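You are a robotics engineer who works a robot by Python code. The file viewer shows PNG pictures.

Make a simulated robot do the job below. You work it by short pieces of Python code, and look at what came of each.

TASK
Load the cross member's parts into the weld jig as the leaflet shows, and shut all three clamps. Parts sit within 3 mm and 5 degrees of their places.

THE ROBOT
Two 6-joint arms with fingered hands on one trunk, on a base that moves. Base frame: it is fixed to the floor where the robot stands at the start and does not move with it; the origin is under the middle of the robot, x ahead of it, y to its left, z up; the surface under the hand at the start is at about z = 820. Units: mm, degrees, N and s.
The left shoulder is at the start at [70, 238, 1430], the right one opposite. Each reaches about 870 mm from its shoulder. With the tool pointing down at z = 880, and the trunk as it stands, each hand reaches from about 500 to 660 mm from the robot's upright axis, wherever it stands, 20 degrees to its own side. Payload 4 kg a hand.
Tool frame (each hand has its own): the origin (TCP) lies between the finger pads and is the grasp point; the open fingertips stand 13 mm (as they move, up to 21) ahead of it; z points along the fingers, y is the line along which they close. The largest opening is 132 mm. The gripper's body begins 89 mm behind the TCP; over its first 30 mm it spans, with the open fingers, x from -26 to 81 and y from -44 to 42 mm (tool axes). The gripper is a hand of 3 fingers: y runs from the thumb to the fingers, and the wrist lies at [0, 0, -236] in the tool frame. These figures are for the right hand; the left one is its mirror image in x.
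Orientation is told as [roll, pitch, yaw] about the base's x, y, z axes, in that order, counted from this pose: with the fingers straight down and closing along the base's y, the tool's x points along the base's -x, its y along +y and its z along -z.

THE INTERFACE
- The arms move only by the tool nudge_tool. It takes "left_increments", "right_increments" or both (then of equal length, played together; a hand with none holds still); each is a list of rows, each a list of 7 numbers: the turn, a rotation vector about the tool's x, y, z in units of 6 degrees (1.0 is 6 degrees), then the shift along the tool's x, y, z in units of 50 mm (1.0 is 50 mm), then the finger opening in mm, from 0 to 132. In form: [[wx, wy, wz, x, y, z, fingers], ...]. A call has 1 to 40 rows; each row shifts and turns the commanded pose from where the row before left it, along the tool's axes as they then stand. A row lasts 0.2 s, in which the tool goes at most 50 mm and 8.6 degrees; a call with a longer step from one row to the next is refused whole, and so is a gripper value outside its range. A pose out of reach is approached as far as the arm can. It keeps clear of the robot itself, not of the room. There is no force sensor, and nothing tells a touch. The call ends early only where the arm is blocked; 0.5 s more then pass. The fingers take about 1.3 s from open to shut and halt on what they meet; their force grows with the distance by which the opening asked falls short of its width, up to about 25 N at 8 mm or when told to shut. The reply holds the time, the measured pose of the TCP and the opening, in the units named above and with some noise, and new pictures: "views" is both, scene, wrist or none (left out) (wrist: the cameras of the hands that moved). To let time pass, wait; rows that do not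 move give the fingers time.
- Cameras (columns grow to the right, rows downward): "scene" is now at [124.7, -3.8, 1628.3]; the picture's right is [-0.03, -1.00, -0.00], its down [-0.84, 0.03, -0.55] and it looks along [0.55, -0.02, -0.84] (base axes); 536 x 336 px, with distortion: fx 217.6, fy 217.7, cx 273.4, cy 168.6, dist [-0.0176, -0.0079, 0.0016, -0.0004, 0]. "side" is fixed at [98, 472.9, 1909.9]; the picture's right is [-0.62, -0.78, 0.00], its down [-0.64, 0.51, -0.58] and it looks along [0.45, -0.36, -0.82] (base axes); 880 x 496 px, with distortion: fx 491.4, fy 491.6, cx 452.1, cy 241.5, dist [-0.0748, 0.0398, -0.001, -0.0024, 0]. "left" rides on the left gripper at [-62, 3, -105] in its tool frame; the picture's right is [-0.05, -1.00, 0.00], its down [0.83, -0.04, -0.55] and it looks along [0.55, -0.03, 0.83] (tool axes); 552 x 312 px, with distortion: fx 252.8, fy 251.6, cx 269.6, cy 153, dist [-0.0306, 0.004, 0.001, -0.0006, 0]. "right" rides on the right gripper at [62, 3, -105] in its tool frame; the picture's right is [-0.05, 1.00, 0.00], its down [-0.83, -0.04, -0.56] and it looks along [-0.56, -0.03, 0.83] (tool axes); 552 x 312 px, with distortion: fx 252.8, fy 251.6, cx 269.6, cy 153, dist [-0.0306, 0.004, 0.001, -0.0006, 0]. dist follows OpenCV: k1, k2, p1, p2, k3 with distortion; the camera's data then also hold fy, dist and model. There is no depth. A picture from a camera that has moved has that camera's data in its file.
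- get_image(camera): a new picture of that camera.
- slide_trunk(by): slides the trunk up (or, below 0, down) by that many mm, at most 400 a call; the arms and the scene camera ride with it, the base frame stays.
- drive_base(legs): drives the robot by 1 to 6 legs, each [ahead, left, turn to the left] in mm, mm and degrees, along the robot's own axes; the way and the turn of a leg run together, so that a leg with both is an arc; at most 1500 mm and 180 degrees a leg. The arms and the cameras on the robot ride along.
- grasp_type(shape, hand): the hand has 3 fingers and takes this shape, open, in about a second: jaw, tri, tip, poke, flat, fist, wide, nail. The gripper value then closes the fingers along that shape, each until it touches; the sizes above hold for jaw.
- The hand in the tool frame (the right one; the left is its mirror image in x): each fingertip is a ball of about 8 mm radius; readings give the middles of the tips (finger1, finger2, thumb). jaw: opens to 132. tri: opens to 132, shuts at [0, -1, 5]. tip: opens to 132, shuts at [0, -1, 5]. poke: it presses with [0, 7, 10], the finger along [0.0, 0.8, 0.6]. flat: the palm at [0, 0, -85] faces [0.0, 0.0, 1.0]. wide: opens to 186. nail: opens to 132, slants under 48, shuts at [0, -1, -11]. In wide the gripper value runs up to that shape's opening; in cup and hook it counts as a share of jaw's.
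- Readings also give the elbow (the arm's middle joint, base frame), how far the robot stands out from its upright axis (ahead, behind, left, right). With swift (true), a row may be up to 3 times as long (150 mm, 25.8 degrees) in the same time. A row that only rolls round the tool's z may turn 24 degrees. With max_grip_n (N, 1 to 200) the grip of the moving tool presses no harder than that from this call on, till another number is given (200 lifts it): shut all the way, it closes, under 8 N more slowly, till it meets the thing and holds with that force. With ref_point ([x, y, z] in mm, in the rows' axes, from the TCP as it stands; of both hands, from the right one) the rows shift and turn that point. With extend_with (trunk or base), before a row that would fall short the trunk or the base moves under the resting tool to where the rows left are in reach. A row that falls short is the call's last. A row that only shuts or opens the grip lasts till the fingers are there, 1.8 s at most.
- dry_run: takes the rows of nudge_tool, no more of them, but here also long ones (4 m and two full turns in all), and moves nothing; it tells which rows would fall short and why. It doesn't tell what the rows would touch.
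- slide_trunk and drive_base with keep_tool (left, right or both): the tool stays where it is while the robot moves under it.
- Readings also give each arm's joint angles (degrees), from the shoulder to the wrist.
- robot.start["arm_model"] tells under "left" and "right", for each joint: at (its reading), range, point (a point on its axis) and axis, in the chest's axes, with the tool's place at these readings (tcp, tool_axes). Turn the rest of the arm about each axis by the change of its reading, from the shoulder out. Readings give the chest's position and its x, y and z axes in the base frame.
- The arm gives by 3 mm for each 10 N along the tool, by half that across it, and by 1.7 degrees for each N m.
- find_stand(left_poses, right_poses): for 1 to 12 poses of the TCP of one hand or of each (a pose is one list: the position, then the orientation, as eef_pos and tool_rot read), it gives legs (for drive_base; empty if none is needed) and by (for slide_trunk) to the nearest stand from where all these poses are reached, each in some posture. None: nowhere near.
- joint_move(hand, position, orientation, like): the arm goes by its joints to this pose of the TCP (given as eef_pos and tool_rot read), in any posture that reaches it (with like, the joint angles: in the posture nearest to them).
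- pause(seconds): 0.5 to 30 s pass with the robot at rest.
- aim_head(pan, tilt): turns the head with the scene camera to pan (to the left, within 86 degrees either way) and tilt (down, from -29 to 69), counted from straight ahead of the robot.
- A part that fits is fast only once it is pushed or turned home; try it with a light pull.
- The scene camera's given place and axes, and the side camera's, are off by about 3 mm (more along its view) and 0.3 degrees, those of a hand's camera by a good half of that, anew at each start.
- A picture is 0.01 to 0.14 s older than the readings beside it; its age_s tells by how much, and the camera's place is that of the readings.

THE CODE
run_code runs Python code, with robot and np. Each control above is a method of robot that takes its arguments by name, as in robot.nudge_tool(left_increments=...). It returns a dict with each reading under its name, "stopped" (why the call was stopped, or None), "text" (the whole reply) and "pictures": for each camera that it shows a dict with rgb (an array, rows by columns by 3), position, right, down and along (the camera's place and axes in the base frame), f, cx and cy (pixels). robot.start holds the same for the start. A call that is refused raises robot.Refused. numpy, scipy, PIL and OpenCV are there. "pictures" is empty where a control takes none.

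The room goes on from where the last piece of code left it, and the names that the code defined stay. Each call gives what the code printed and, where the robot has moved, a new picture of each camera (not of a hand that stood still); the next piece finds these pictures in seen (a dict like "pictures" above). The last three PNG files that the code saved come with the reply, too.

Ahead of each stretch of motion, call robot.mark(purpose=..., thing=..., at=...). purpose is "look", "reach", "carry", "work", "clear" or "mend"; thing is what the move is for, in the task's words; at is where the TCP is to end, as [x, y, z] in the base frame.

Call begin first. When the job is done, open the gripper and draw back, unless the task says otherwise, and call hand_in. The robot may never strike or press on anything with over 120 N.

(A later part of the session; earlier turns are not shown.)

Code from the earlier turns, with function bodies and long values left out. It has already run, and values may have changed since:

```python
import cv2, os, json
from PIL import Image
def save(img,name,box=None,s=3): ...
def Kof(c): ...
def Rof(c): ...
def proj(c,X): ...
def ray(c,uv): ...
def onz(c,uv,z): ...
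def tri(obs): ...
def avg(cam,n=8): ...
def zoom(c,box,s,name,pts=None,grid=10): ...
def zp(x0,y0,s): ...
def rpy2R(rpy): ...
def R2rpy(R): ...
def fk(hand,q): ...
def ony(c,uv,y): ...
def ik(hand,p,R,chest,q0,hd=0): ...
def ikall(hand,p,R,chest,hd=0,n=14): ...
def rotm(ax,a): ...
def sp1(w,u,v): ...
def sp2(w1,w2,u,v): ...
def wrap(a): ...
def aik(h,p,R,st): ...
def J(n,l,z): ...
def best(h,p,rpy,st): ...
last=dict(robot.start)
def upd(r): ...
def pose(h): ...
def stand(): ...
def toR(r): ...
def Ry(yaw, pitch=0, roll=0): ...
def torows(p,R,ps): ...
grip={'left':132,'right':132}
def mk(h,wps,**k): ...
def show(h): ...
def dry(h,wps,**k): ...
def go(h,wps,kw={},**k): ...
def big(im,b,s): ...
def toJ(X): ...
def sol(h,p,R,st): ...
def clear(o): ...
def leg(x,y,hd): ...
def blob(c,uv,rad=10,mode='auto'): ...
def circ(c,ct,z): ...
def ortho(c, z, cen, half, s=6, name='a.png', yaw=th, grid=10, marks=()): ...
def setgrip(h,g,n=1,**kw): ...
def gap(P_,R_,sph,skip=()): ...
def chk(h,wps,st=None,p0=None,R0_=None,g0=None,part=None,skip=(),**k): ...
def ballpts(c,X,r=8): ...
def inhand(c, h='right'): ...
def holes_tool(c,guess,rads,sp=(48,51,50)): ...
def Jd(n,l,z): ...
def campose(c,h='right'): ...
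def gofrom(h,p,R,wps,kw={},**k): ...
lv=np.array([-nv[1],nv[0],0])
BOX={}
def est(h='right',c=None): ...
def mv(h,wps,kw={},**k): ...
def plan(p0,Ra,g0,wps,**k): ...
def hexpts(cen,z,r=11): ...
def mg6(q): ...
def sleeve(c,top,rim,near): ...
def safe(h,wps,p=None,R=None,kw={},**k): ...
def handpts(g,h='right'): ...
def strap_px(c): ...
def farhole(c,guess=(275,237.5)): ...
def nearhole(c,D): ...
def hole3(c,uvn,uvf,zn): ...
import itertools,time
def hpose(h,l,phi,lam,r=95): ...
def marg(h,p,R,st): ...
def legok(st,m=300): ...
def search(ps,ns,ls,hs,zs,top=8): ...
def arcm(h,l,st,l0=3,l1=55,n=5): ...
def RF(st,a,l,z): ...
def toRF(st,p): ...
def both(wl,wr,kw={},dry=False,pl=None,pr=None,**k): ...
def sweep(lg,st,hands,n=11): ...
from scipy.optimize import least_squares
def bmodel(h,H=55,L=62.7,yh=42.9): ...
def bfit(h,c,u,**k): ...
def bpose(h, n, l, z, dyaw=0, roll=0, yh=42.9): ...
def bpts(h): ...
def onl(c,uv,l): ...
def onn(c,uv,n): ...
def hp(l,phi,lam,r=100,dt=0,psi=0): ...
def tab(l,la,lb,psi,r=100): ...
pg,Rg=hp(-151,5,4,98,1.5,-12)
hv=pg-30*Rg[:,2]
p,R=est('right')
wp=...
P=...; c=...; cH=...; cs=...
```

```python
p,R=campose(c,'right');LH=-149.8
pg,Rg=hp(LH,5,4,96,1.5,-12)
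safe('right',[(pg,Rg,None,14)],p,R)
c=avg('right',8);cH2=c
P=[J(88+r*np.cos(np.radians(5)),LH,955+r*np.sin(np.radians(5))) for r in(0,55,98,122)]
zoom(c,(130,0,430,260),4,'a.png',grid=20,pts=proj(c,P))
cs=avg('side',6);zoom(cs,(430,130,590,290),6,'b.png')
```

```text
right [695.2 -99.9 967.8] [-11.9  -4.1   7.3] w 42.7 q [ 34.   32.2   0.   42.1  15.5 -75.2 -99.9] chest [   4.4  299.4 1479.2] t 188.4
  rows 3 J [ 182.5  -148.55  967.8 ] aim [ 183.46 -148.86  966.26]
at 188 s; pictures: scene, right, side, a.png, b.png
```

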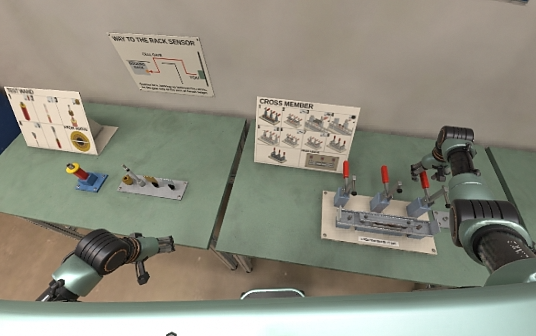

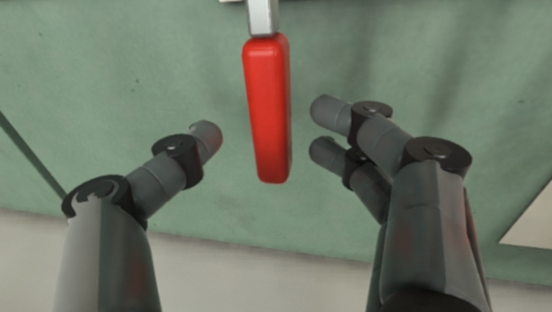

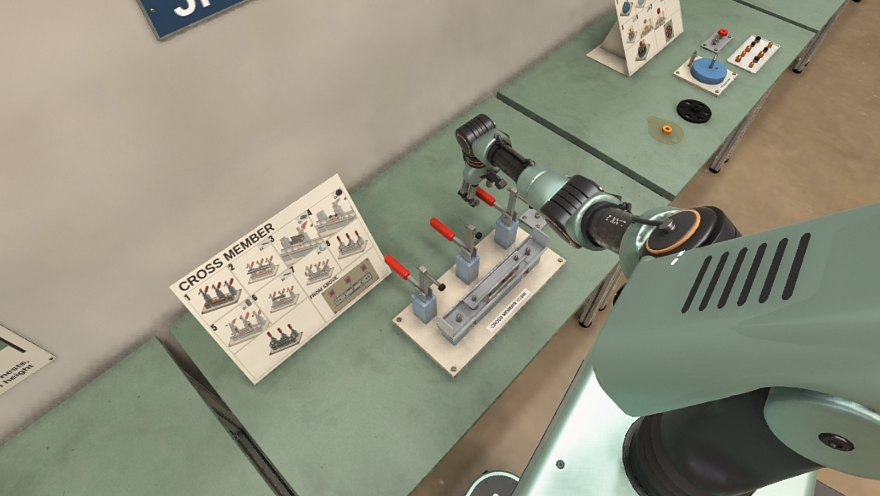

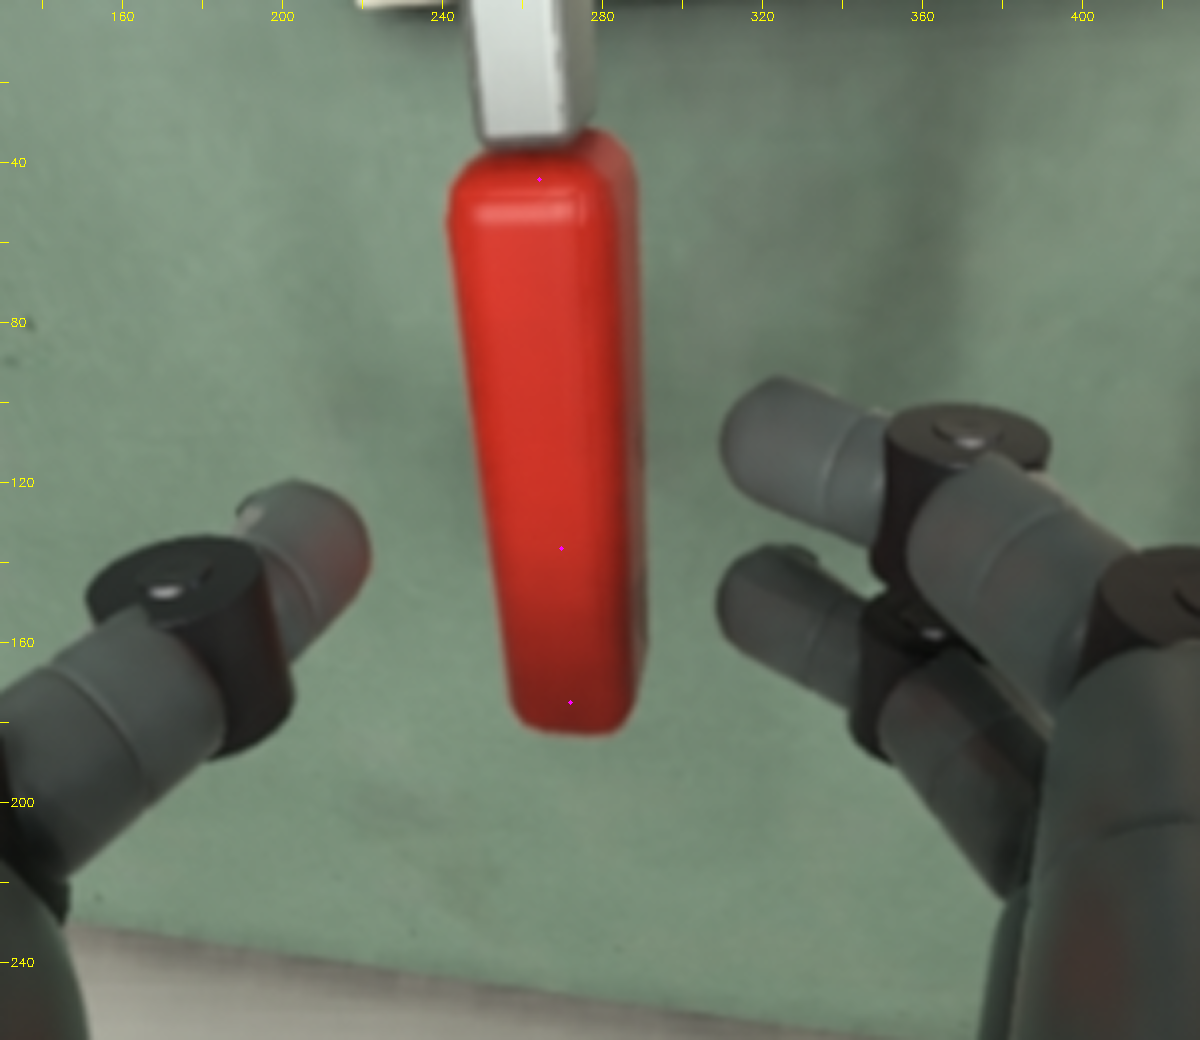

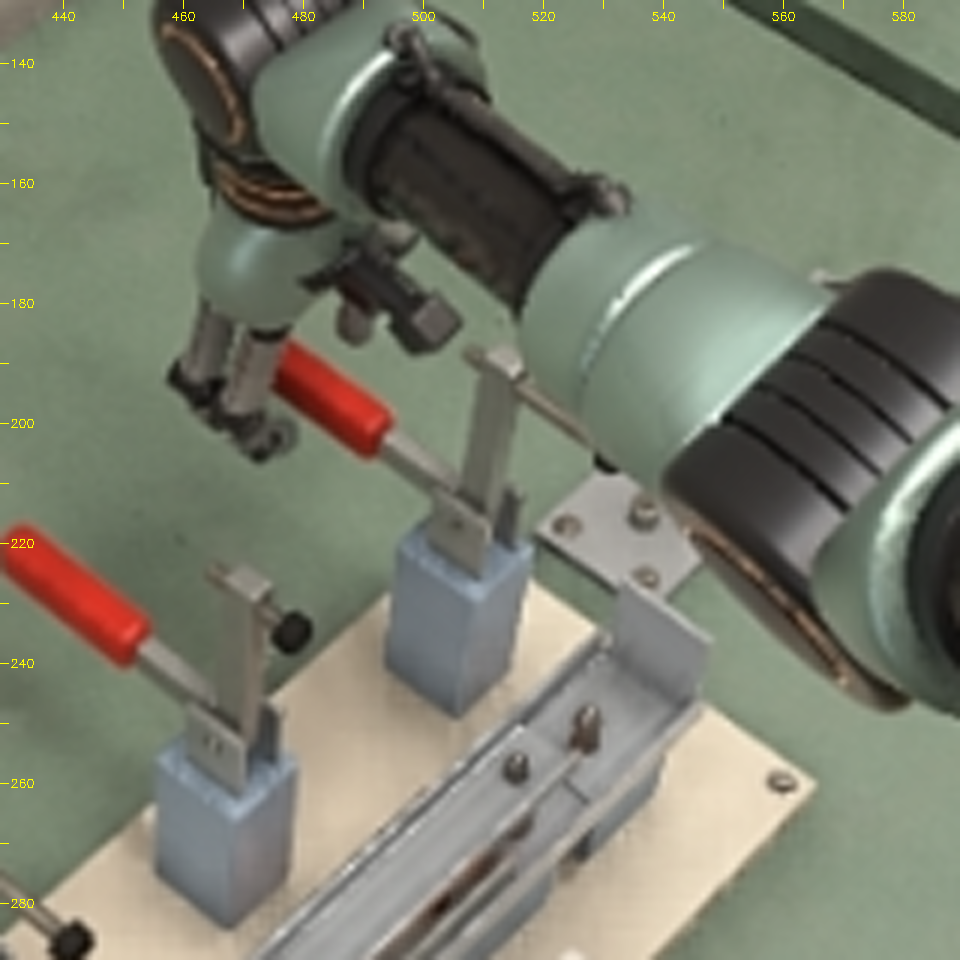

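```python
z4=zp(130,0,4)
for u,v in(((568,610),(573,734)),((526,150),(525,213)),((525,93),(525,138)),((628,535),(648,645)),((463,160),(447,222))):
    X,res=tri([(cH,z4(*u)),(cH2,z4(*v))]);print(toJ(X),res)
p,R=campose(c,'right');print(toJ(p),[toJ(p+R@t).round(1) for t in np.array(last['right_fingertips'])])
# fit a rounded box to both outlines
def redct(c):
    im=cv2.resize(c['rgb'],None,fx=4,fy=4,interpolation=cv2.INTER_CUBIC).astype(float);m=((im[...,0]-im[...,1]>25)&(im[...,0]>1.35*im[...,1])).astype(np.uint8)
    n,lab=cv2.connectedComponents(m);m=(lab==lab[400,1075]).astype(np.uint8)
    return (max(cv2.findContours(m,cv2.RETR_EXTERNAL,cv2.CHAIN_APPROX_NONE)[0],key=len)[::12,0]+.5)/4-.5
from scipy.spatial import ConvexHull
sph=np.array([[np.cos(a)*np.cos(b),np.sin(a)*np.cos(b),np.sin(b)] for a in np.radians(range(0,360,30)) for b in np.radians(range(-75,90,25))])
def hres(x,cs_):
    n0,l0,z0,ph,L,W,H=x;rr=4;a=np.radians(ph);e1=Jd(np.cos(a),0,np.sin(a));e3=Jd(-np.sin(a),0,np.cos(a))
    P=np.concatenate([J(n0,l0,z0)+i*(L/2-rr)*e1+j*(W/2-rr)*lv+k*(H/2-rr)*e3+rr*sph for i in(-1,1) for j in(-1,1) for k in(-1,1)]);o=[]
    for c_,ct in cs_:
        eq=ConvexHull(proj(c_,P)).equations;o.append((ct@eq[:,:2].T+eq[:,2]).max(1))
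    return np.concatenate(o)
cs_=[(cH,redct(cH)),(cH2,redct(cH2))]
s=least_squares(hres,[176,-150,962,5,66,18,22],args=(cs_,),loss='soft_l1',f_scale=.5);print(s.x,np.abs(s.fun).mean())
```

```text
[ 210.25 -148.42  970.97] [array([-0.,  0.]), array([ 0., -0.])]
[ 140.28 -146.64  979.78] [array([0.7, 0. ]), array([-0.9, -0. ])]
[ 135.91 -147.95  972.74] [array([0.8, 0. ]), array([-1.1, -0. ])]
[ 201.16 -139.73  962.36] [array([ 0.4, -0.1]), array([-0.5,  0.1])]
[ 143.27 -156.43  971.59] [array([0.7, 0.3]), array([-0.9, -0.3])]
[ 184.73 -148.93  966.74] [array([ 174. , -120.6,  954.7]), array([ 198.1, -121.1,  957.2]), array([ 183.7, -179.8,  969.2])]
[ 176.42 -150.    958.78    1.67   72.56   16.77   22.33] 0.6099302140553462
at 188 s; pictures: none, as the robot has not moved
```

```python
def arc(l,ph0,ph1,lamf,r,psi,v=8.,acc=2.5,v0=2.,v1=2.):
    # poses along the handle's arc, v in degrees a row
    s=np.linspace(ph0,ph1,400);d=abs(ph1-ph0);u=np.linspace(0,d,400)
    vv=np.minimum(v,np.minimum(np.sqrt(v0**2+2*acc*u),np.sqrt(v1**2+2*acc*(d-u))));t=np.r_[0,np.cumsum(np.diff(u)/(.5*(vv[1:]+vv[:-1])))]
    return [(*hp(l,a,lamf(a),r,0,psi),0) for a in np.interp(np.linspace(0,t[-1],int(np.ceil(t[-1]))+1)[1:],t,s)]
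lam2=lambda a:4+60*(a-2.5)/87.5
p0_,R0_=hp(LH,2.5,4,96,0,-12);print(toJ(p0_),toJ(p))
rows=torows(p,R,[(p0_,R0_,32),(p0_,R0_,0)]);rows[1]=[0.]*7
A=arc(LH,2.5,66,lam2,96,-12);rows2=torows(p0_,R0_,A)
t=robot.dry_run(right_increments=rows+torows(p0_,R0_,arc(LH,2.5,91,lam2,96,-12)))['text'];print(t)
if t.startswith('every'):
    upd(robot.nudge_tool(right_increments=rows));grip['right']=0;show('right');print(last['right_fingertips'])
    cG=avg('right',4);zoom(cG,(130,0,430,260),4,'c.png',grid=20)
    robot.mark(purpose='work',thing='right clamp',at=[float(x) for x in hp(LH,90,64,96,0,-12)[0]])
    if last['right_width']>10:
        upd(robot.nudge_tool(right_increments=rows2));show('right');print(toJ(pose('right')[0]),toJ(A[-1][0]),last['right_fingertips'])
    c=avg('right',6);zoom(c,(130,0,430,260),4,'a.png',grid=20)
    cs=avg('side',6);zoom(cs,(430,130,590,290),6,'b.png')
```

```text
[ 183.6  -148.86  963.58] [ 184.73 -148.93  966.74]
every row is in reach
right fingertips at the last pose, as now bent (base frame): [[596.0, -84.0, 1040.0], [607.0, -84.0, 1062.0], [596.0, -145.0, 1052.0]]
right [695.5 -99.1 963.6] [-12.3  -3.9   7.8] w 14.5 q [  33.8   32.     0.    41.7   15.1  -74.5 -100.3] chest [   6.6  298.1 1479.6] t 190.2
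[[12.5, 15.8, 4.5], [-12.1, 15.6, 4.6], [0.5, -13.7, 3.5]]
right [ 638.6 -107.2 1047.1] [ -7.2 -48.2   2.6] w 14.4 q [-28.5  64.7   0.   99.5   9.8 -33.6 -26.2] chest [   6.6  298.5 1479.5] t 192.7
[ 125.43 -148.3  1047.1 ] [ 123.81 -148.91 1045.7 ] [[12.4, 15.7, 5.8], [-12.7, 15.6, 3.9], [0.5, -13.7, 3.5]]
at 193 s; pictures: scene, right, side, c.png, a.png, b.png
```

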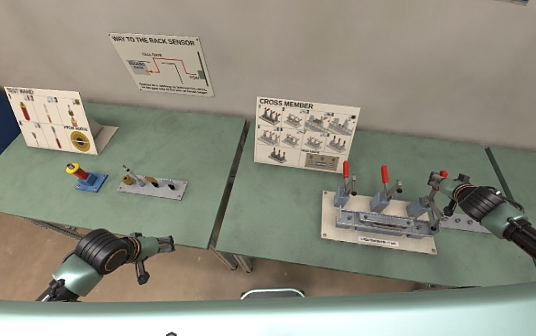

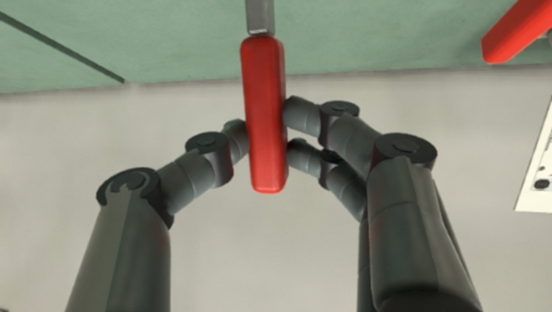

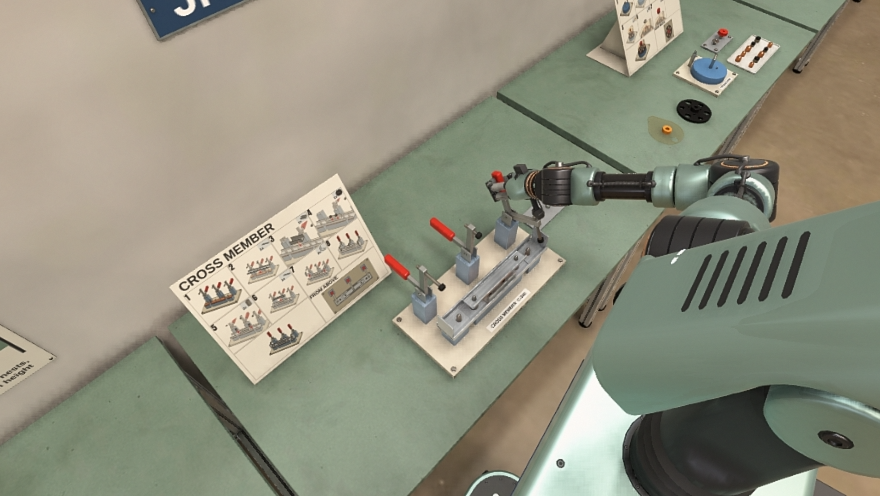

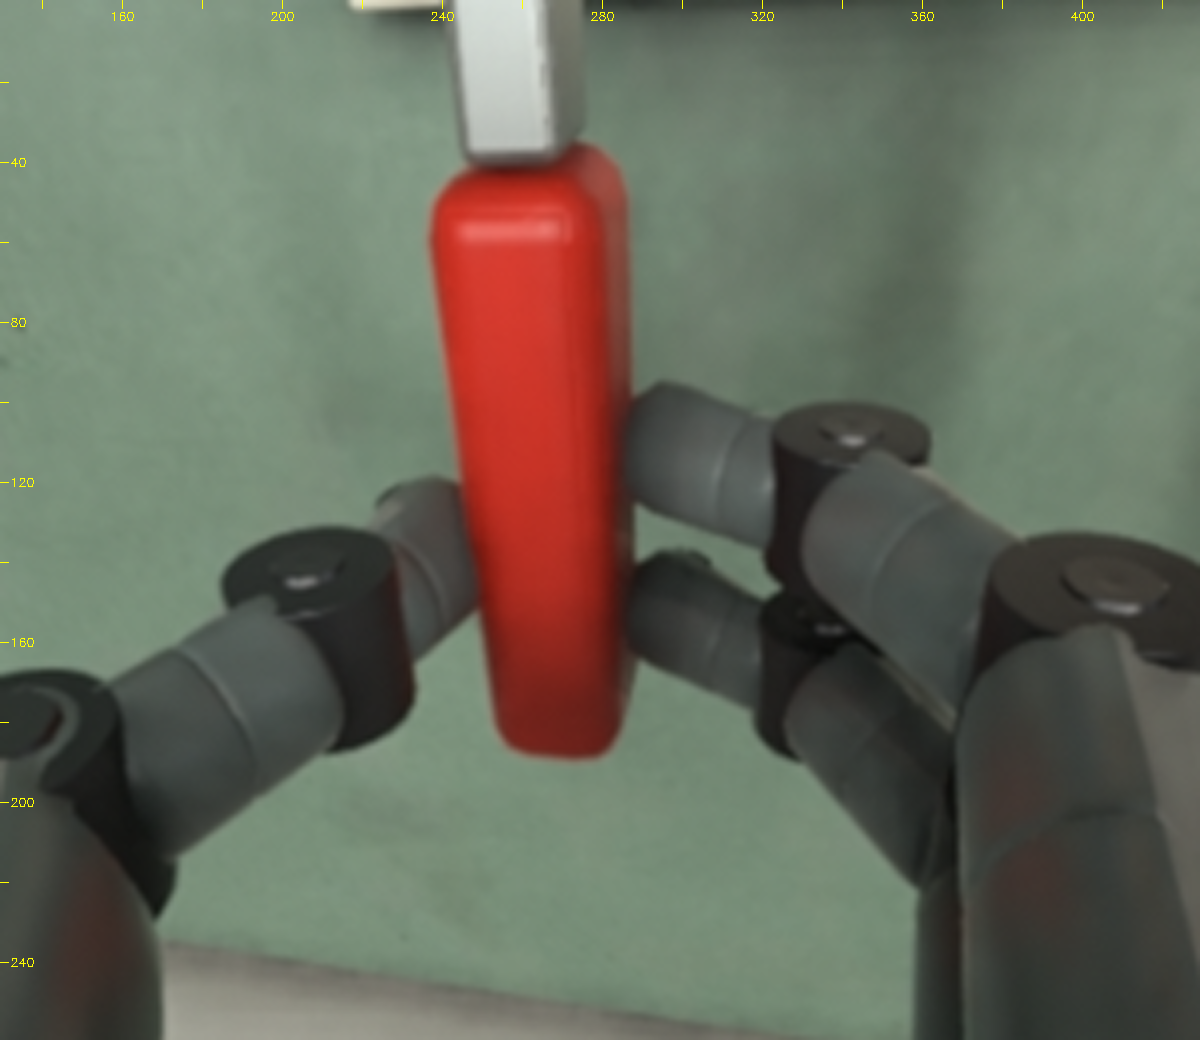

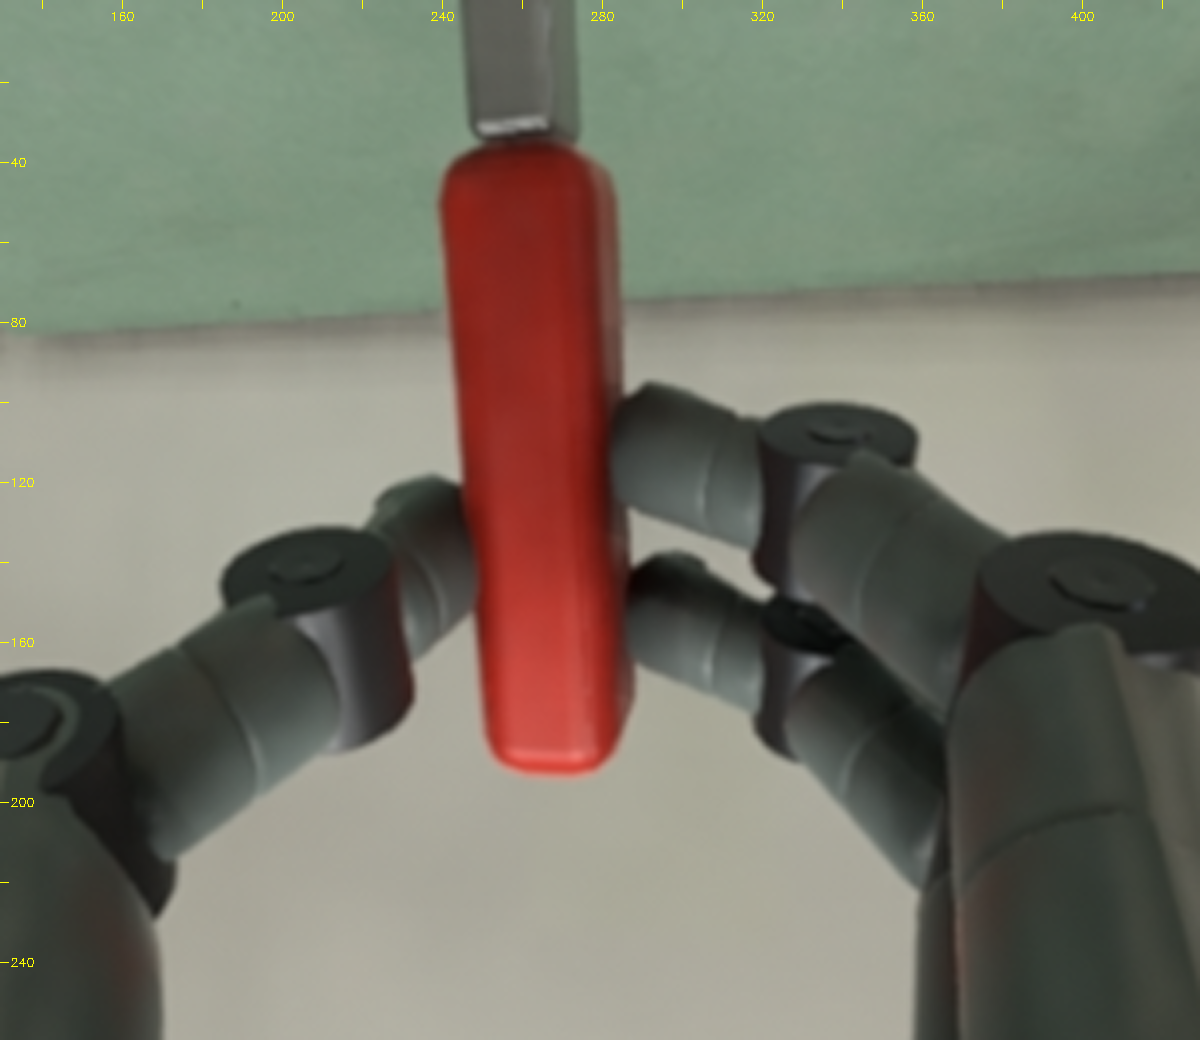

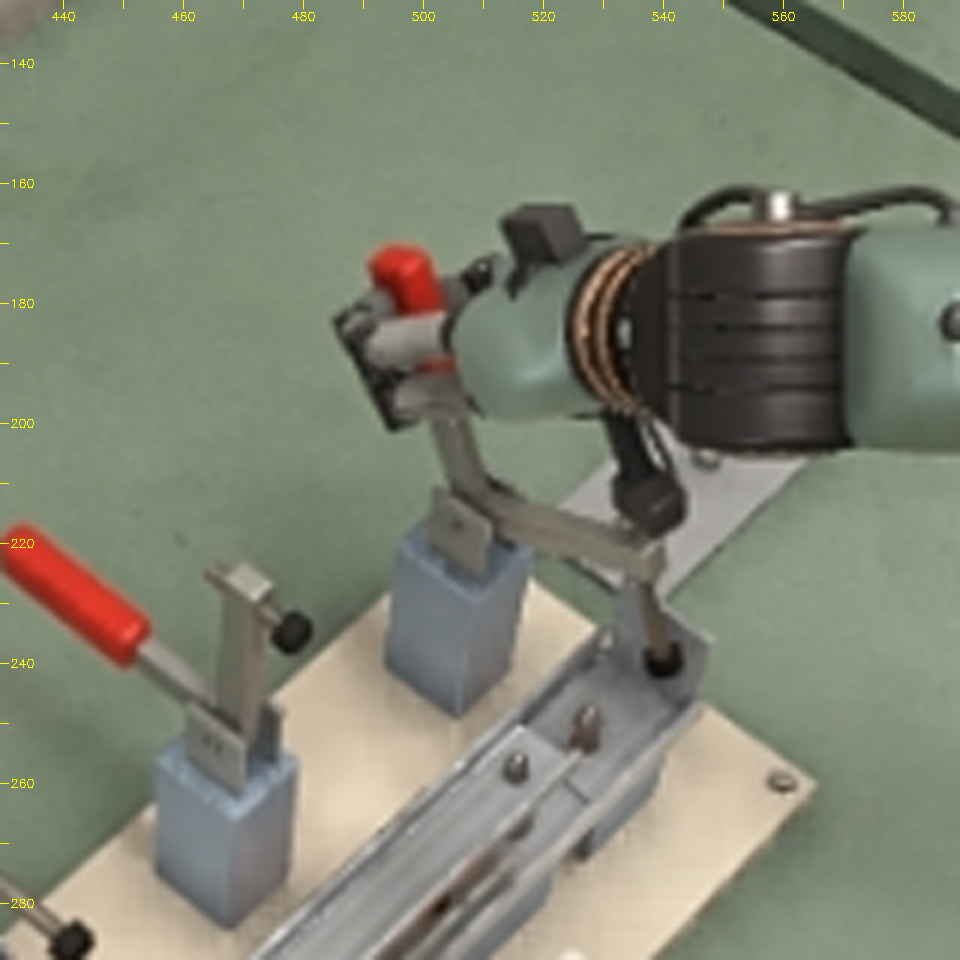

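```python
def hfit(c,phi,l=LH,fix=(72,17,22)):
    ct=redct(c);a=np.radians(phi)
    f=lambda x:hres([*x,*fix],[(c,ct)])
    s=least_squares(f,[88+88*np.cos(a),l,955+88*np.sin(a),phi],loss='soft_l1',f_scale=.5);x=s.x
    print('handle',x,'about pivot r,phi',np.hypot(x[0]-88,x[2]-955).round(1),np.degrees(np.arctan2(x[2]-955,x[0]-88)).round(1),'res',np.abs(s.fun).mean().round(2));return x
hfit(cG,2.5);hfit(c,66)
A2=arc(LH,66,91,lam2,96,-12,v=5);rows=torows(*A[-1][:2],A2)
upd(robot.nudge_tool(right_increments=rows));show('right');print(toJ(pose('right')[0]),toJ(A2[-1][0]),last['right_fingertips'])
c=avg('right',6);zoom(c,(130,0,430,260),4,'a.png',grid=20);hfit(c,90)
cs=avg('side',6);zoom(cs,(430,130,590,290),6,'b.png');cS=avg('scene',6);zoom(cS,(385,150,485,240),10,'c.png')
```

```text
handle [ 175.59 -150.69  960.26    2.65] about pivot r,phi 87.7 3.4 res 0.87
handle [ 125.31 -150.81 1035.78   65.34] about pivot r,phi 89.0 65.2 res 0.98
right [ 595.9 -111.9 1053.4] [ -0.1 -65.   -3.9] w 14.2 q [-44.2  65.    0.  102.2 -46.9 -33.4  32.1] chest [   4.7  297.4 1480.4] t 194.6
[  82.48 -147.31 1053.4 ] [  82.34 -148.96 1052.91] [[12.4, 14.3, 4.6], [-12.7, 15.6, 3.9], [0.5, -13.7, 3.5]]
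handle [  87.48 -150.92 1045.91   90.15] about pivot r,phi 90.9 90.3 res 1.0
at 195 s; pictures: scene, right, side, a.png, b.png, c.png
```

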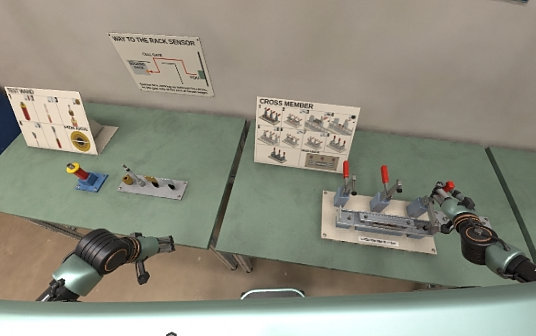

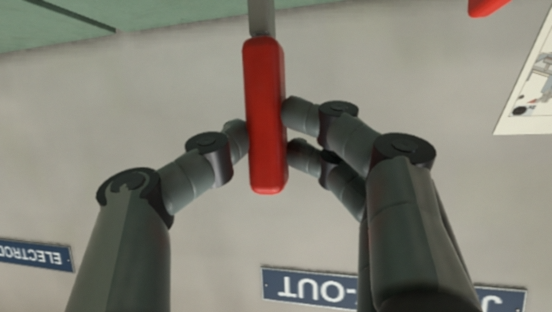

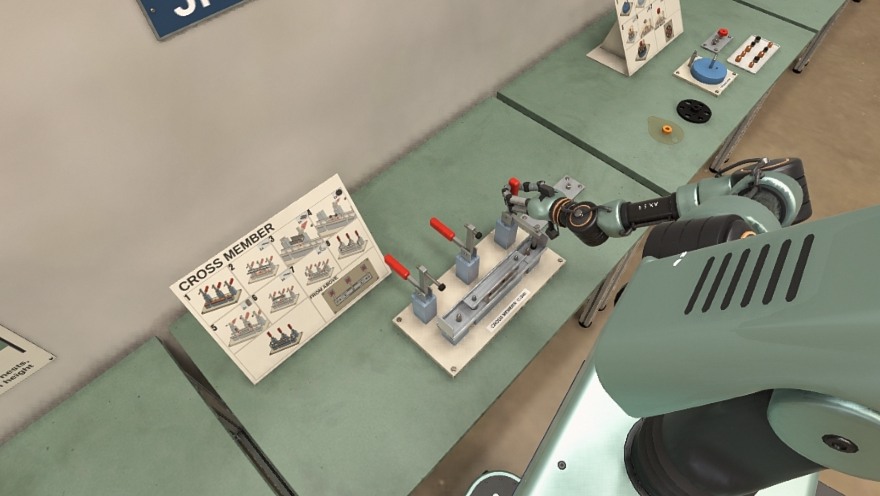

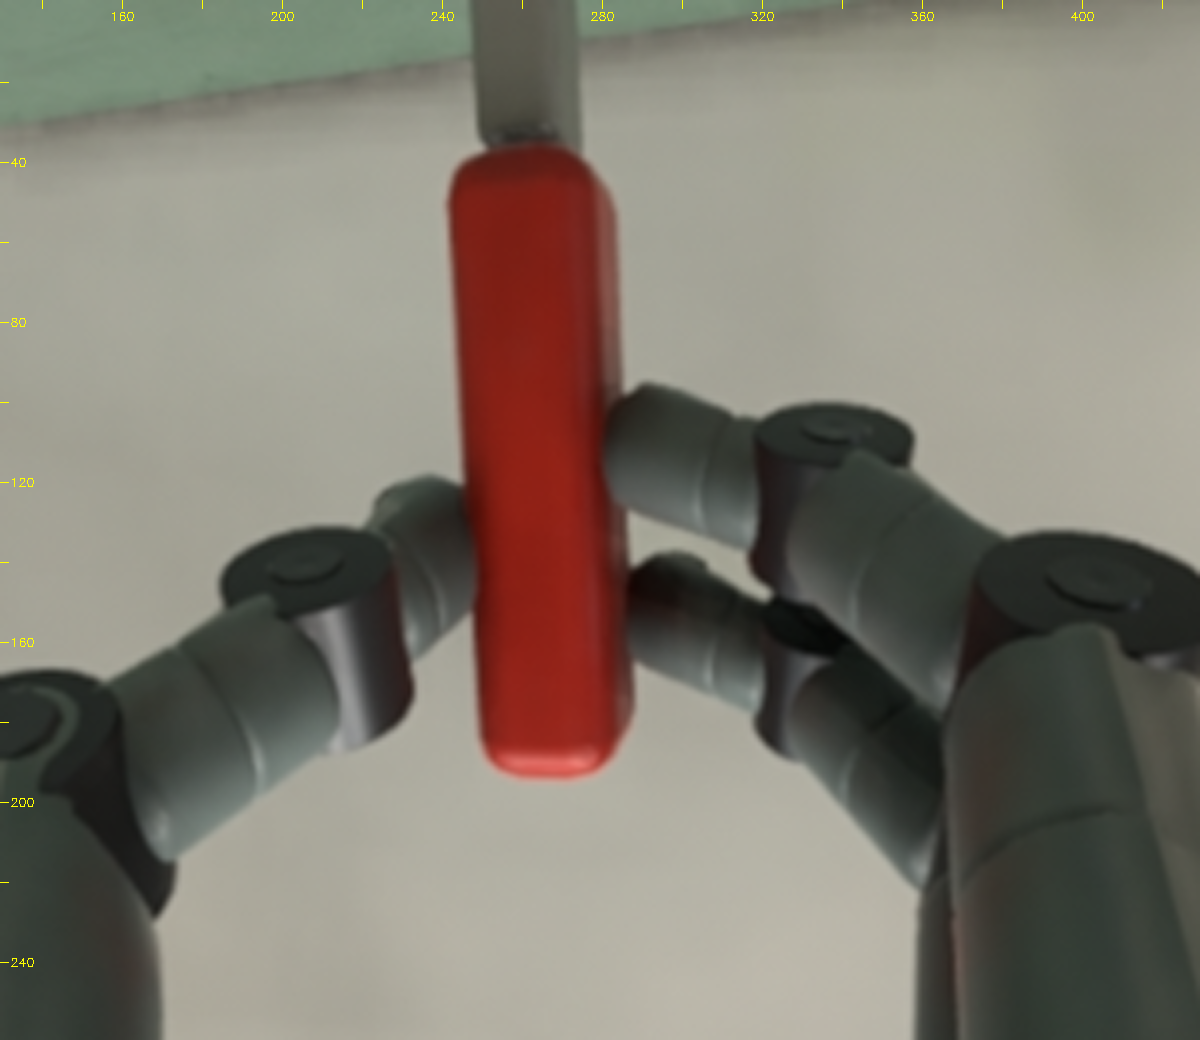

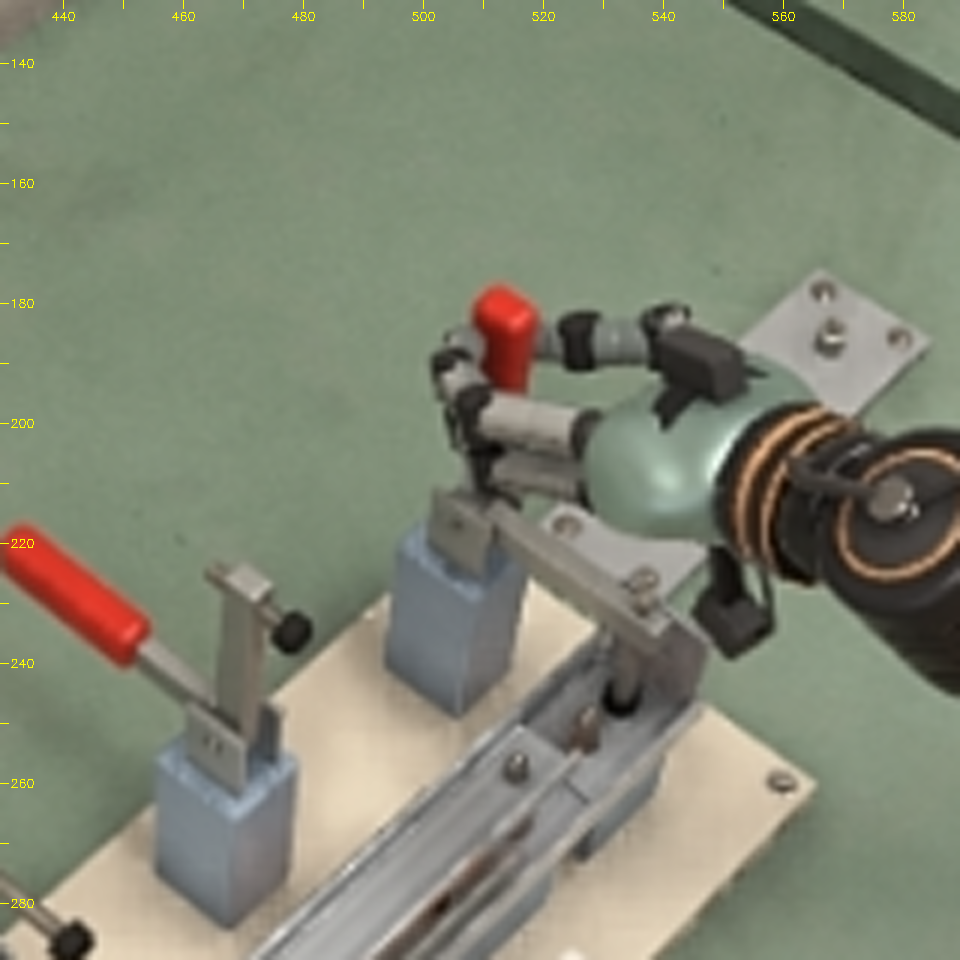

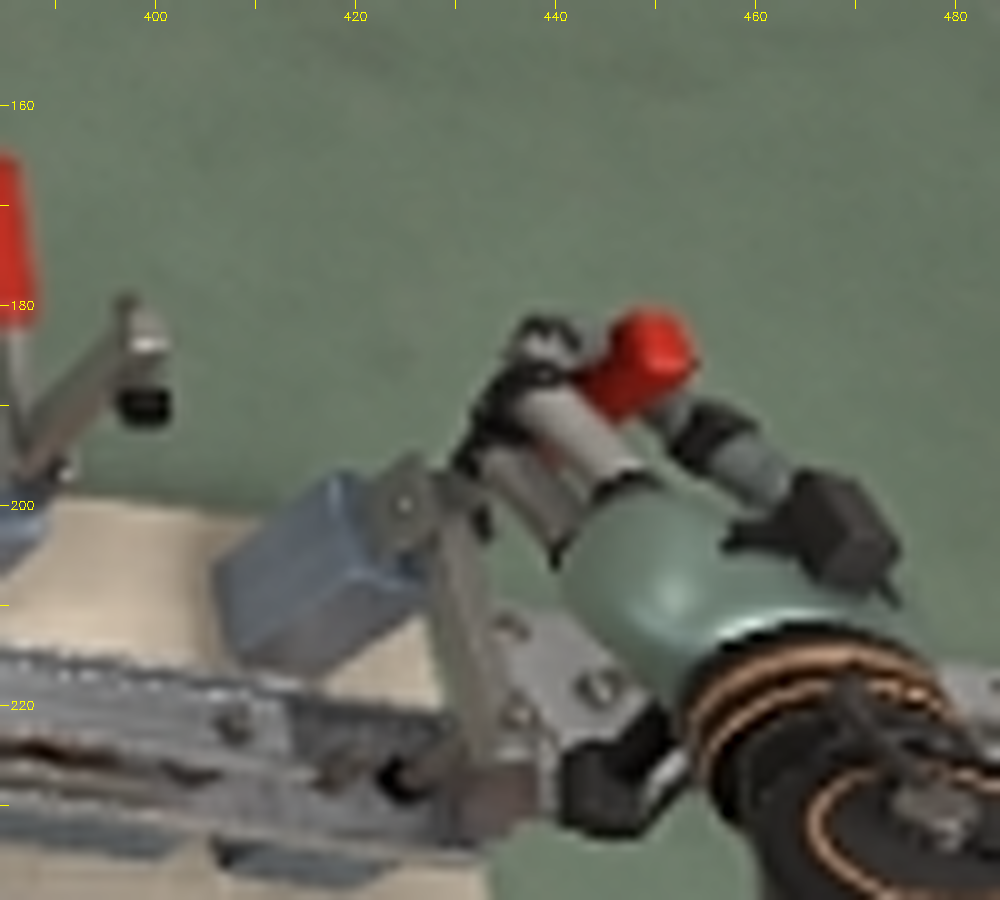

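```python
A3=[(*hp(LH,a,lam2(91),96,0,-12),0) for a in(92.3,93.5)]
upd(robot.nudge_tool(right_increments=torows(*A2[-1][:2],A3)));show('right');print(toJ(pose('right')[0]),toJ(A3[-1][0]),last['right_fingertips'])
cs0=cs;c=avg('right',6);hfit(c,90)
cs=avg('side',10);a_=zoom(cs0,(490,165,560,260),8,'b.png');b_=zoom(cs,(490,165,560,260),8,'b.png');Image.fromarray(np.hstack([a_,b_])).save('b.png')
```

```text
right [ 595.7 -111.4 1053.3] [  1.2 -65.1  -5. ] w 14.1 q [-45.3  65.9   0.  102.4 -48.2 -34.   34.8] chest [   7.3  299.1 1480. ] t 195.2
[  82.35 -146.79 1053.3 ] [  78.16 -148.98 1052.75] [[12.4, 14.3, 4.6], [-12.1, 16.3, 4.4], [0.5, -13.7, 3.5]]
handle [  87.36 -150.94 1045.9    90.26] about pivot r,phi 90.9 90.4 res 1.02
at 195 s; pictures: scene, side, b.png
```

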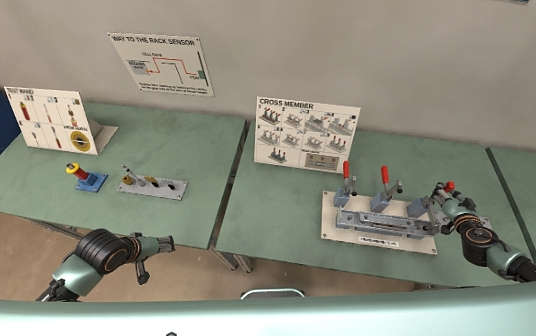

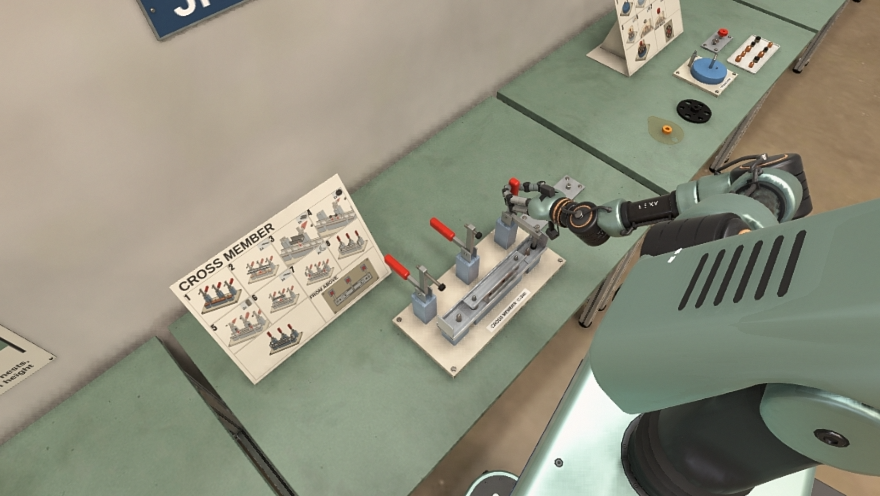

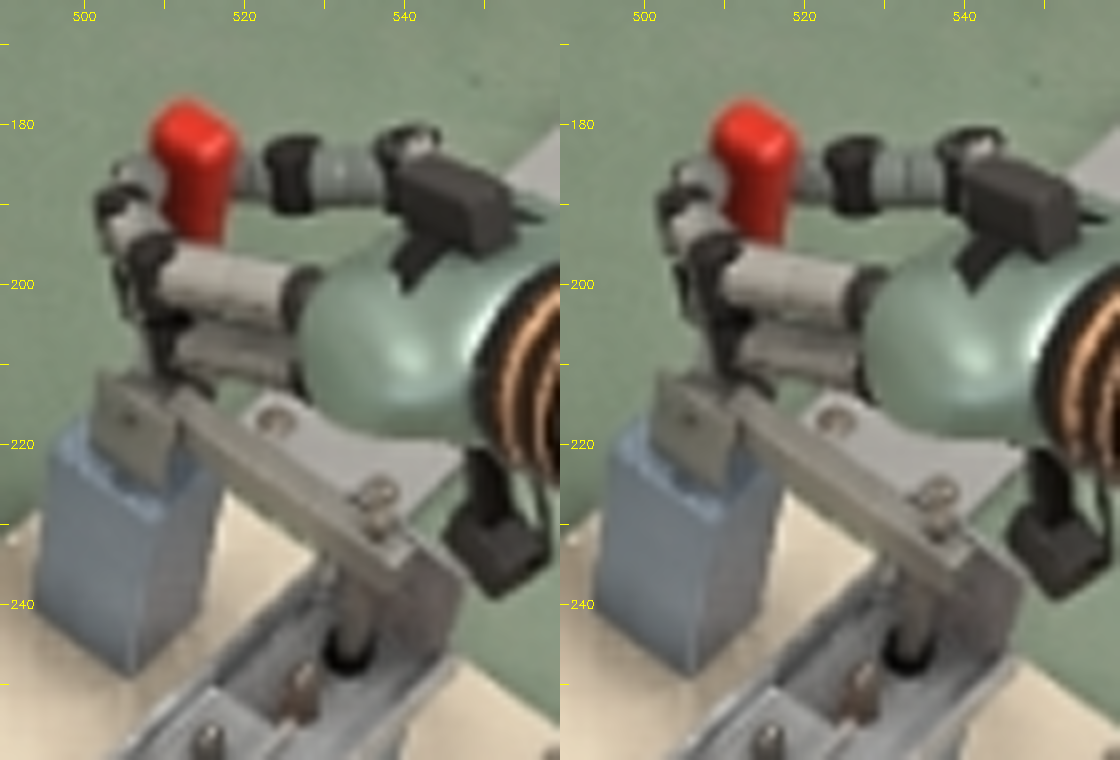

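```python
robot.mark(purpose='clear',thing='right clamp handle',at=[float(x) for x in J(50,-130,1075)])
setgrip('right',42);c=avg('right',6);hfit(c,90)
def shut(i,l):
    BOX['handle%d'%i]=((76,100),(l-9,l+9),(950,1083));BOX['arm%d'%i]=((-10,90),(l-6,l+6),(945,965));BOX['pad%d'%i]=((-9,9),(l-9,l+9),(895,978))
shut(2,-151)
for i in(0,1): b=BOX['handle%d'%i];BOX['handle%d'%i]=((105,214),(b[1][0]+2,b[1][1]-2),(945,974))
p,R=est('right');LM=0.7
pg,Rg=hp(LM,3,2,96,0,0)
wp=[(J(54,-135,1070),Ry(5,-62,3),None),(J(75,-62,1088),Ry(7.6,-46,0),None),(J(160,-6,1066),Ry(7.6,-18),None),(pg+Jd(-1,0,40),Rg,None),(pg,None,None,16)]
chk('right',wp,p0=p,R0_=R,blend=30,v=38)
print([sol('right',P_,R_,stand())[0][[0,1,4,5]].round().tolist() for P_,R_,g in plan(p,R,26,wp,blend=30,v=38)])
print(robot.dry_run(right_increments=torows(p,R,plan(p,R,42,wp,blend=30,v=38)))['text'])
```

```text
right [ 590.1 -114.5 1054.8] [  1.1 -64.8  -5.3] w 41.9 q [-45.9  66.4   0.  102.8 -47.2 -34.7  34.6] chest [   4.6  299.1 1480. ] t 196.4
  tips [[12.0, 29.3, 5.4], [-12.8, 30.0, 4.5], [0.4, -29.1, 4.0]]
handle [  86.67 -150.3  1043.8    90.13] about pivot r,phi 88.8 90.9 res 0.5
[  70. -145. 1059.] (16, 215) (8, 'handle2') 
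[  57. -133. 1069.] None (9, 'handle2') 
[  64. -101. 1078.] None (7, 'handle2') 
[  76.  -69. 1085.] None (29, 'arm1') 
[  96.  -48. 1083.] (30, 260) (11, 'arm1') 
[ 120.  -32. 1076.] (36, 247) (7, 'pad1') 
[ 144.  -17. 1070.] (37, 240) (20, 'pad1') 
[ 162.   -6. 1054.] (27, 227) (37, 'pad1') 
[ 175.   -2. 1026.] (23, 205) (41, 'handle1') 
[ 181.    0. 1006.] (23, 193) (25, 'handle1') 
[183.   1. 990.] (26, 182) (14, 'handle1') 
[183.   1. 974.] (29, 170) (11, 'handle1') 
[184.   1. 965.] (31, 163) (7, 'arm1') 
Traceback (most recent call last):
  File "code139", line 11, in <module>
    print([sol('right',P_,R_,stand())[0][[0,1,4,5]].round().tolist() for P_,R_,g in plan(p,R,26,wp,blend=30,v=38)])
           ~~~~~~~~~~~~~~~~~~~~~~~~~~^^^
TypeError: 'NoneType' object is not subscriptable
at 196 s; pictures: scene, right, side
```

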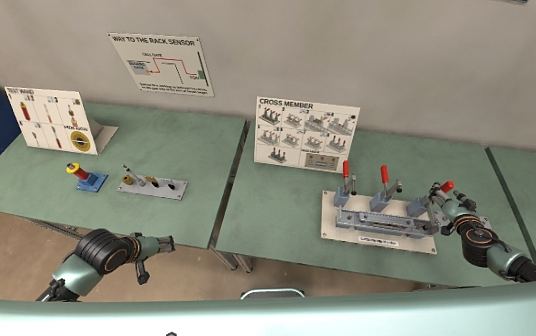

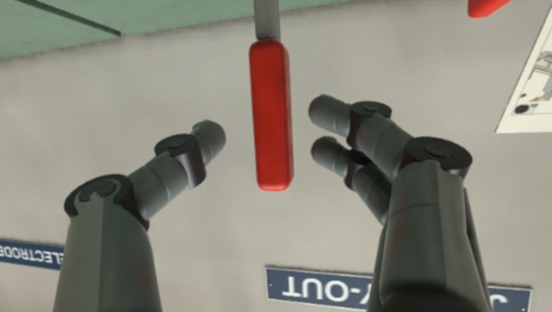

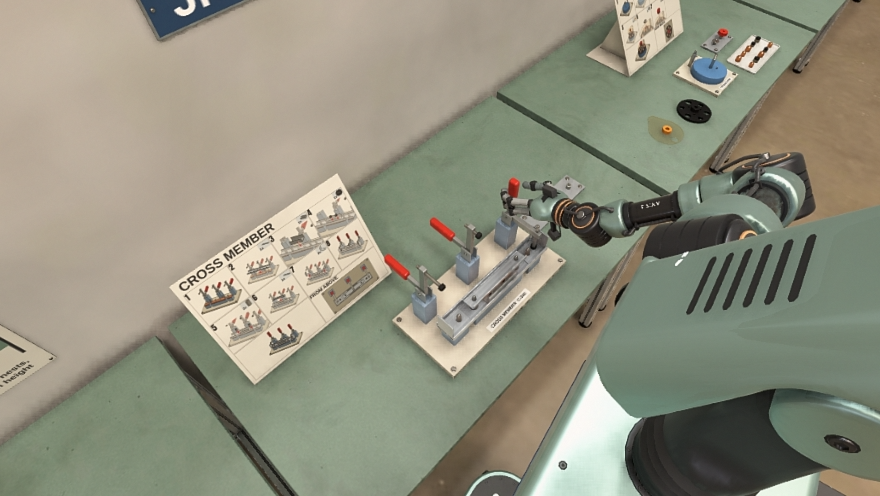

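```python
def gapv(P_,R_,sph,B):
    X=toJ(P_+sph[:,:3]@R_.T)[:,None,:]
    return (np.linalg.norm(np.maximum(0,np.maximum(B[None,:,:,0]-X,X-B[None,:,:,1])),axis=2)-sph[:,3:4]).min()
def mkw(x): return [(J(*y[:3]),Ry(y[3],y[4],y[5]),None) for y in x.reshape(-1,6)]
def optpath(p,R,x0,tail,g,iters=500,gmin=16,seed=0):
    B=np.array(list(BOX.values()),float);sph_=handpts(g);st=stand();rng=np.random.default_rng(seed);g0=gapv(p,R,sph_,B)
    def cost(x):
        ps=plan(p,R,g,mkw(x)+tail,blend=30,v=19,w=4,acc=100);cst=len(ps)*.5;qp=None;L=0;pp=p
        for P_,R_,_ in ps:
            o=sol('right',P_,R_,st);L+=np.linalg.norm(P_-pp);pp=P_
            if o is None: cst+=30;continue
            q=o[0];cst+=max(0,19-min(mg6(q),o[1]))*1.0+max(0,q[1]-72)*.5+max(0,22-abs(q[5]))*.5
            cst+=max(0,min(gmin,g0+L*.12)-gapv(P_,R_,sph_,B))*1.0
            if qp is not None: cst+=np.sum((q-qp)**2)*.004
            qp=q
        return cst+L*.02
    x=np.array(x0,float).ravel();b=cost(x);sg=np.tile([8,8,8,4,4,4],len(x)//6)
    for i in range(iters):
        y=x+rng.normal(size=len(x))*sg*(rng.random(len(x))<.3)*(1.3-i/iters);v=cost(y)
        if v<b: x,b=y,v
    print(round(b,1),x.reshape(-1,6).round());return mkw(x)
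t0=time.time();print(toJ(p),R2rpy(R))
tail=[(pg+Jd(0,0,32),Rg,None)]
w_=optpath(p,R,[[52,-138,1052,-12,-66,0],[65,-80,1065,-5,-52,0],[140,-45,1060,7,-22,0]],tail,42,iters=500);print(time.time()-t0)
wp=w_+tail+[(pg,None,None,16)];chk('right',wp,p0=p,R0_=R,blend=30,v=38)
print(robot.dry_run(right_increments=torows(p,R,plan(p,R,42,wp,blend=30,v=38)))['text'])
```

```text
[  76.67 -149.42 1054.25] [  1.1  -64.73  -5.35]
23.8 [[  47. -140. 1051.   -7.  -61.    7.]
 [  72.  -83. 1071.  -18.  -45.    7.]
 [ 137.  -42. 1074.  -17.  -29.    1.]]
11.249338626861572
[  71. -147. 1054.] (21, 211) (10, 'handle2') 
[  57. -143. 1052.] (21, 224) (16, 'handle2') 
[  52. -129. 1055.] (24, 239) (23, 'handle2') 
[  62. -106. 1063.] (28, 236) (17, 'handle2') 
[  75.  -86. 1069.] (28, 234) (24, 'handle2') 
[ 100.  -65. 1072.] (31, 235) (17, 'arm1') 
[ 128.  -48. 1071.] (35, 232) (20, 'pad1') 
[ 143.  -36. 1060.] (32, 227) (27, 'pad1') 
[ 154.  -27. 1046.] (29, 217) (32, 'pad1') 
[ 164.  -18. 1030.] (27, 206) (38, 'pad1') 
[ 173.   -9. 1014.] (25, 195) (27, 'handle1') 
[ 180.   -2. 1001.] (25, 188) (19, 'handle1') 
[183.   0. 989.] (26, 181) (14, 'handle1') 
[184.   1. 974.] (29, 170) (11, 'handle1') 
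[184.   1. 965.] (31, 163) (7, 'arm1') 
every row is in reach
right fingertips at the last pose, as now bent (base frame): [[661.0, 76.0, 958.0], [685.0, 80.0, 959.0], [681.0, 20.0, 960.0]]
at 196 s; pictures: scene, side
```

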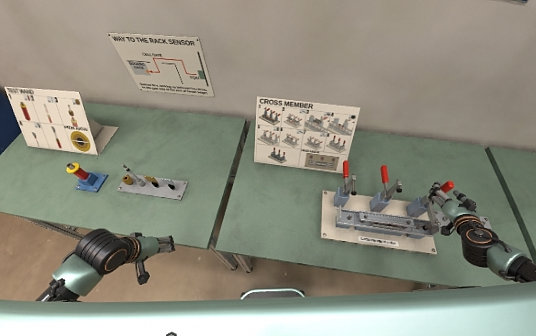

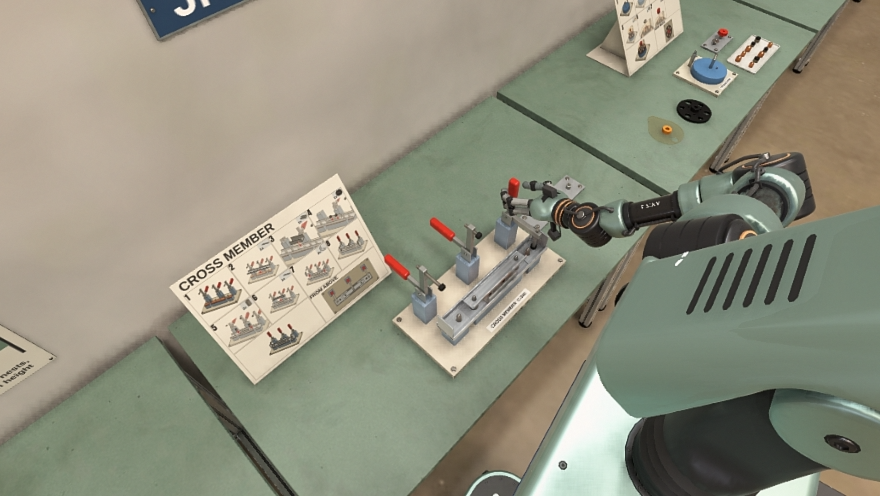

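```python
pg,Rg=hp(LM,3,0.5,96,0,0);tail=[(pg+Jd(0,0,32),Rg,None)];wp=w_+tail+[(pg,None,None,16)]
robot.mark(purpose='reach',thing='middle clamp handle',at=[float(x) for x in pg])
if safe('right',wp,p,R,blend=30,v=36):
    c=avg('right',8);zoom(c,(130,0,430,260),4,'a.png',grid=20);xh=hfit(c,3,LM);print(toJ(campose(c,'right')[0]))
    cs=avg('side',8);zoom(cs,(400,140,580,300),6,'b.png')
```

```text
right [677.   50.4 964.1] [ 0.2 -0.6  7.9] w 40.9 q [ 32.9  22.9   0.   51.3  19.4 -85.8 -93.6] chest [   6.4  299.  1479.8] t 200.0
  rows 15 J [184.34   2.83 964.1 ] aim [183.83   0.7  964.52]
handle [174.2   -0.08 962.77  -1.88] about pivot r,phi 86.5 5.2 res 0.28
[185.1    2.35 964.98]
at 200 s; pictures: scene, right, side, a.png, b.png
```

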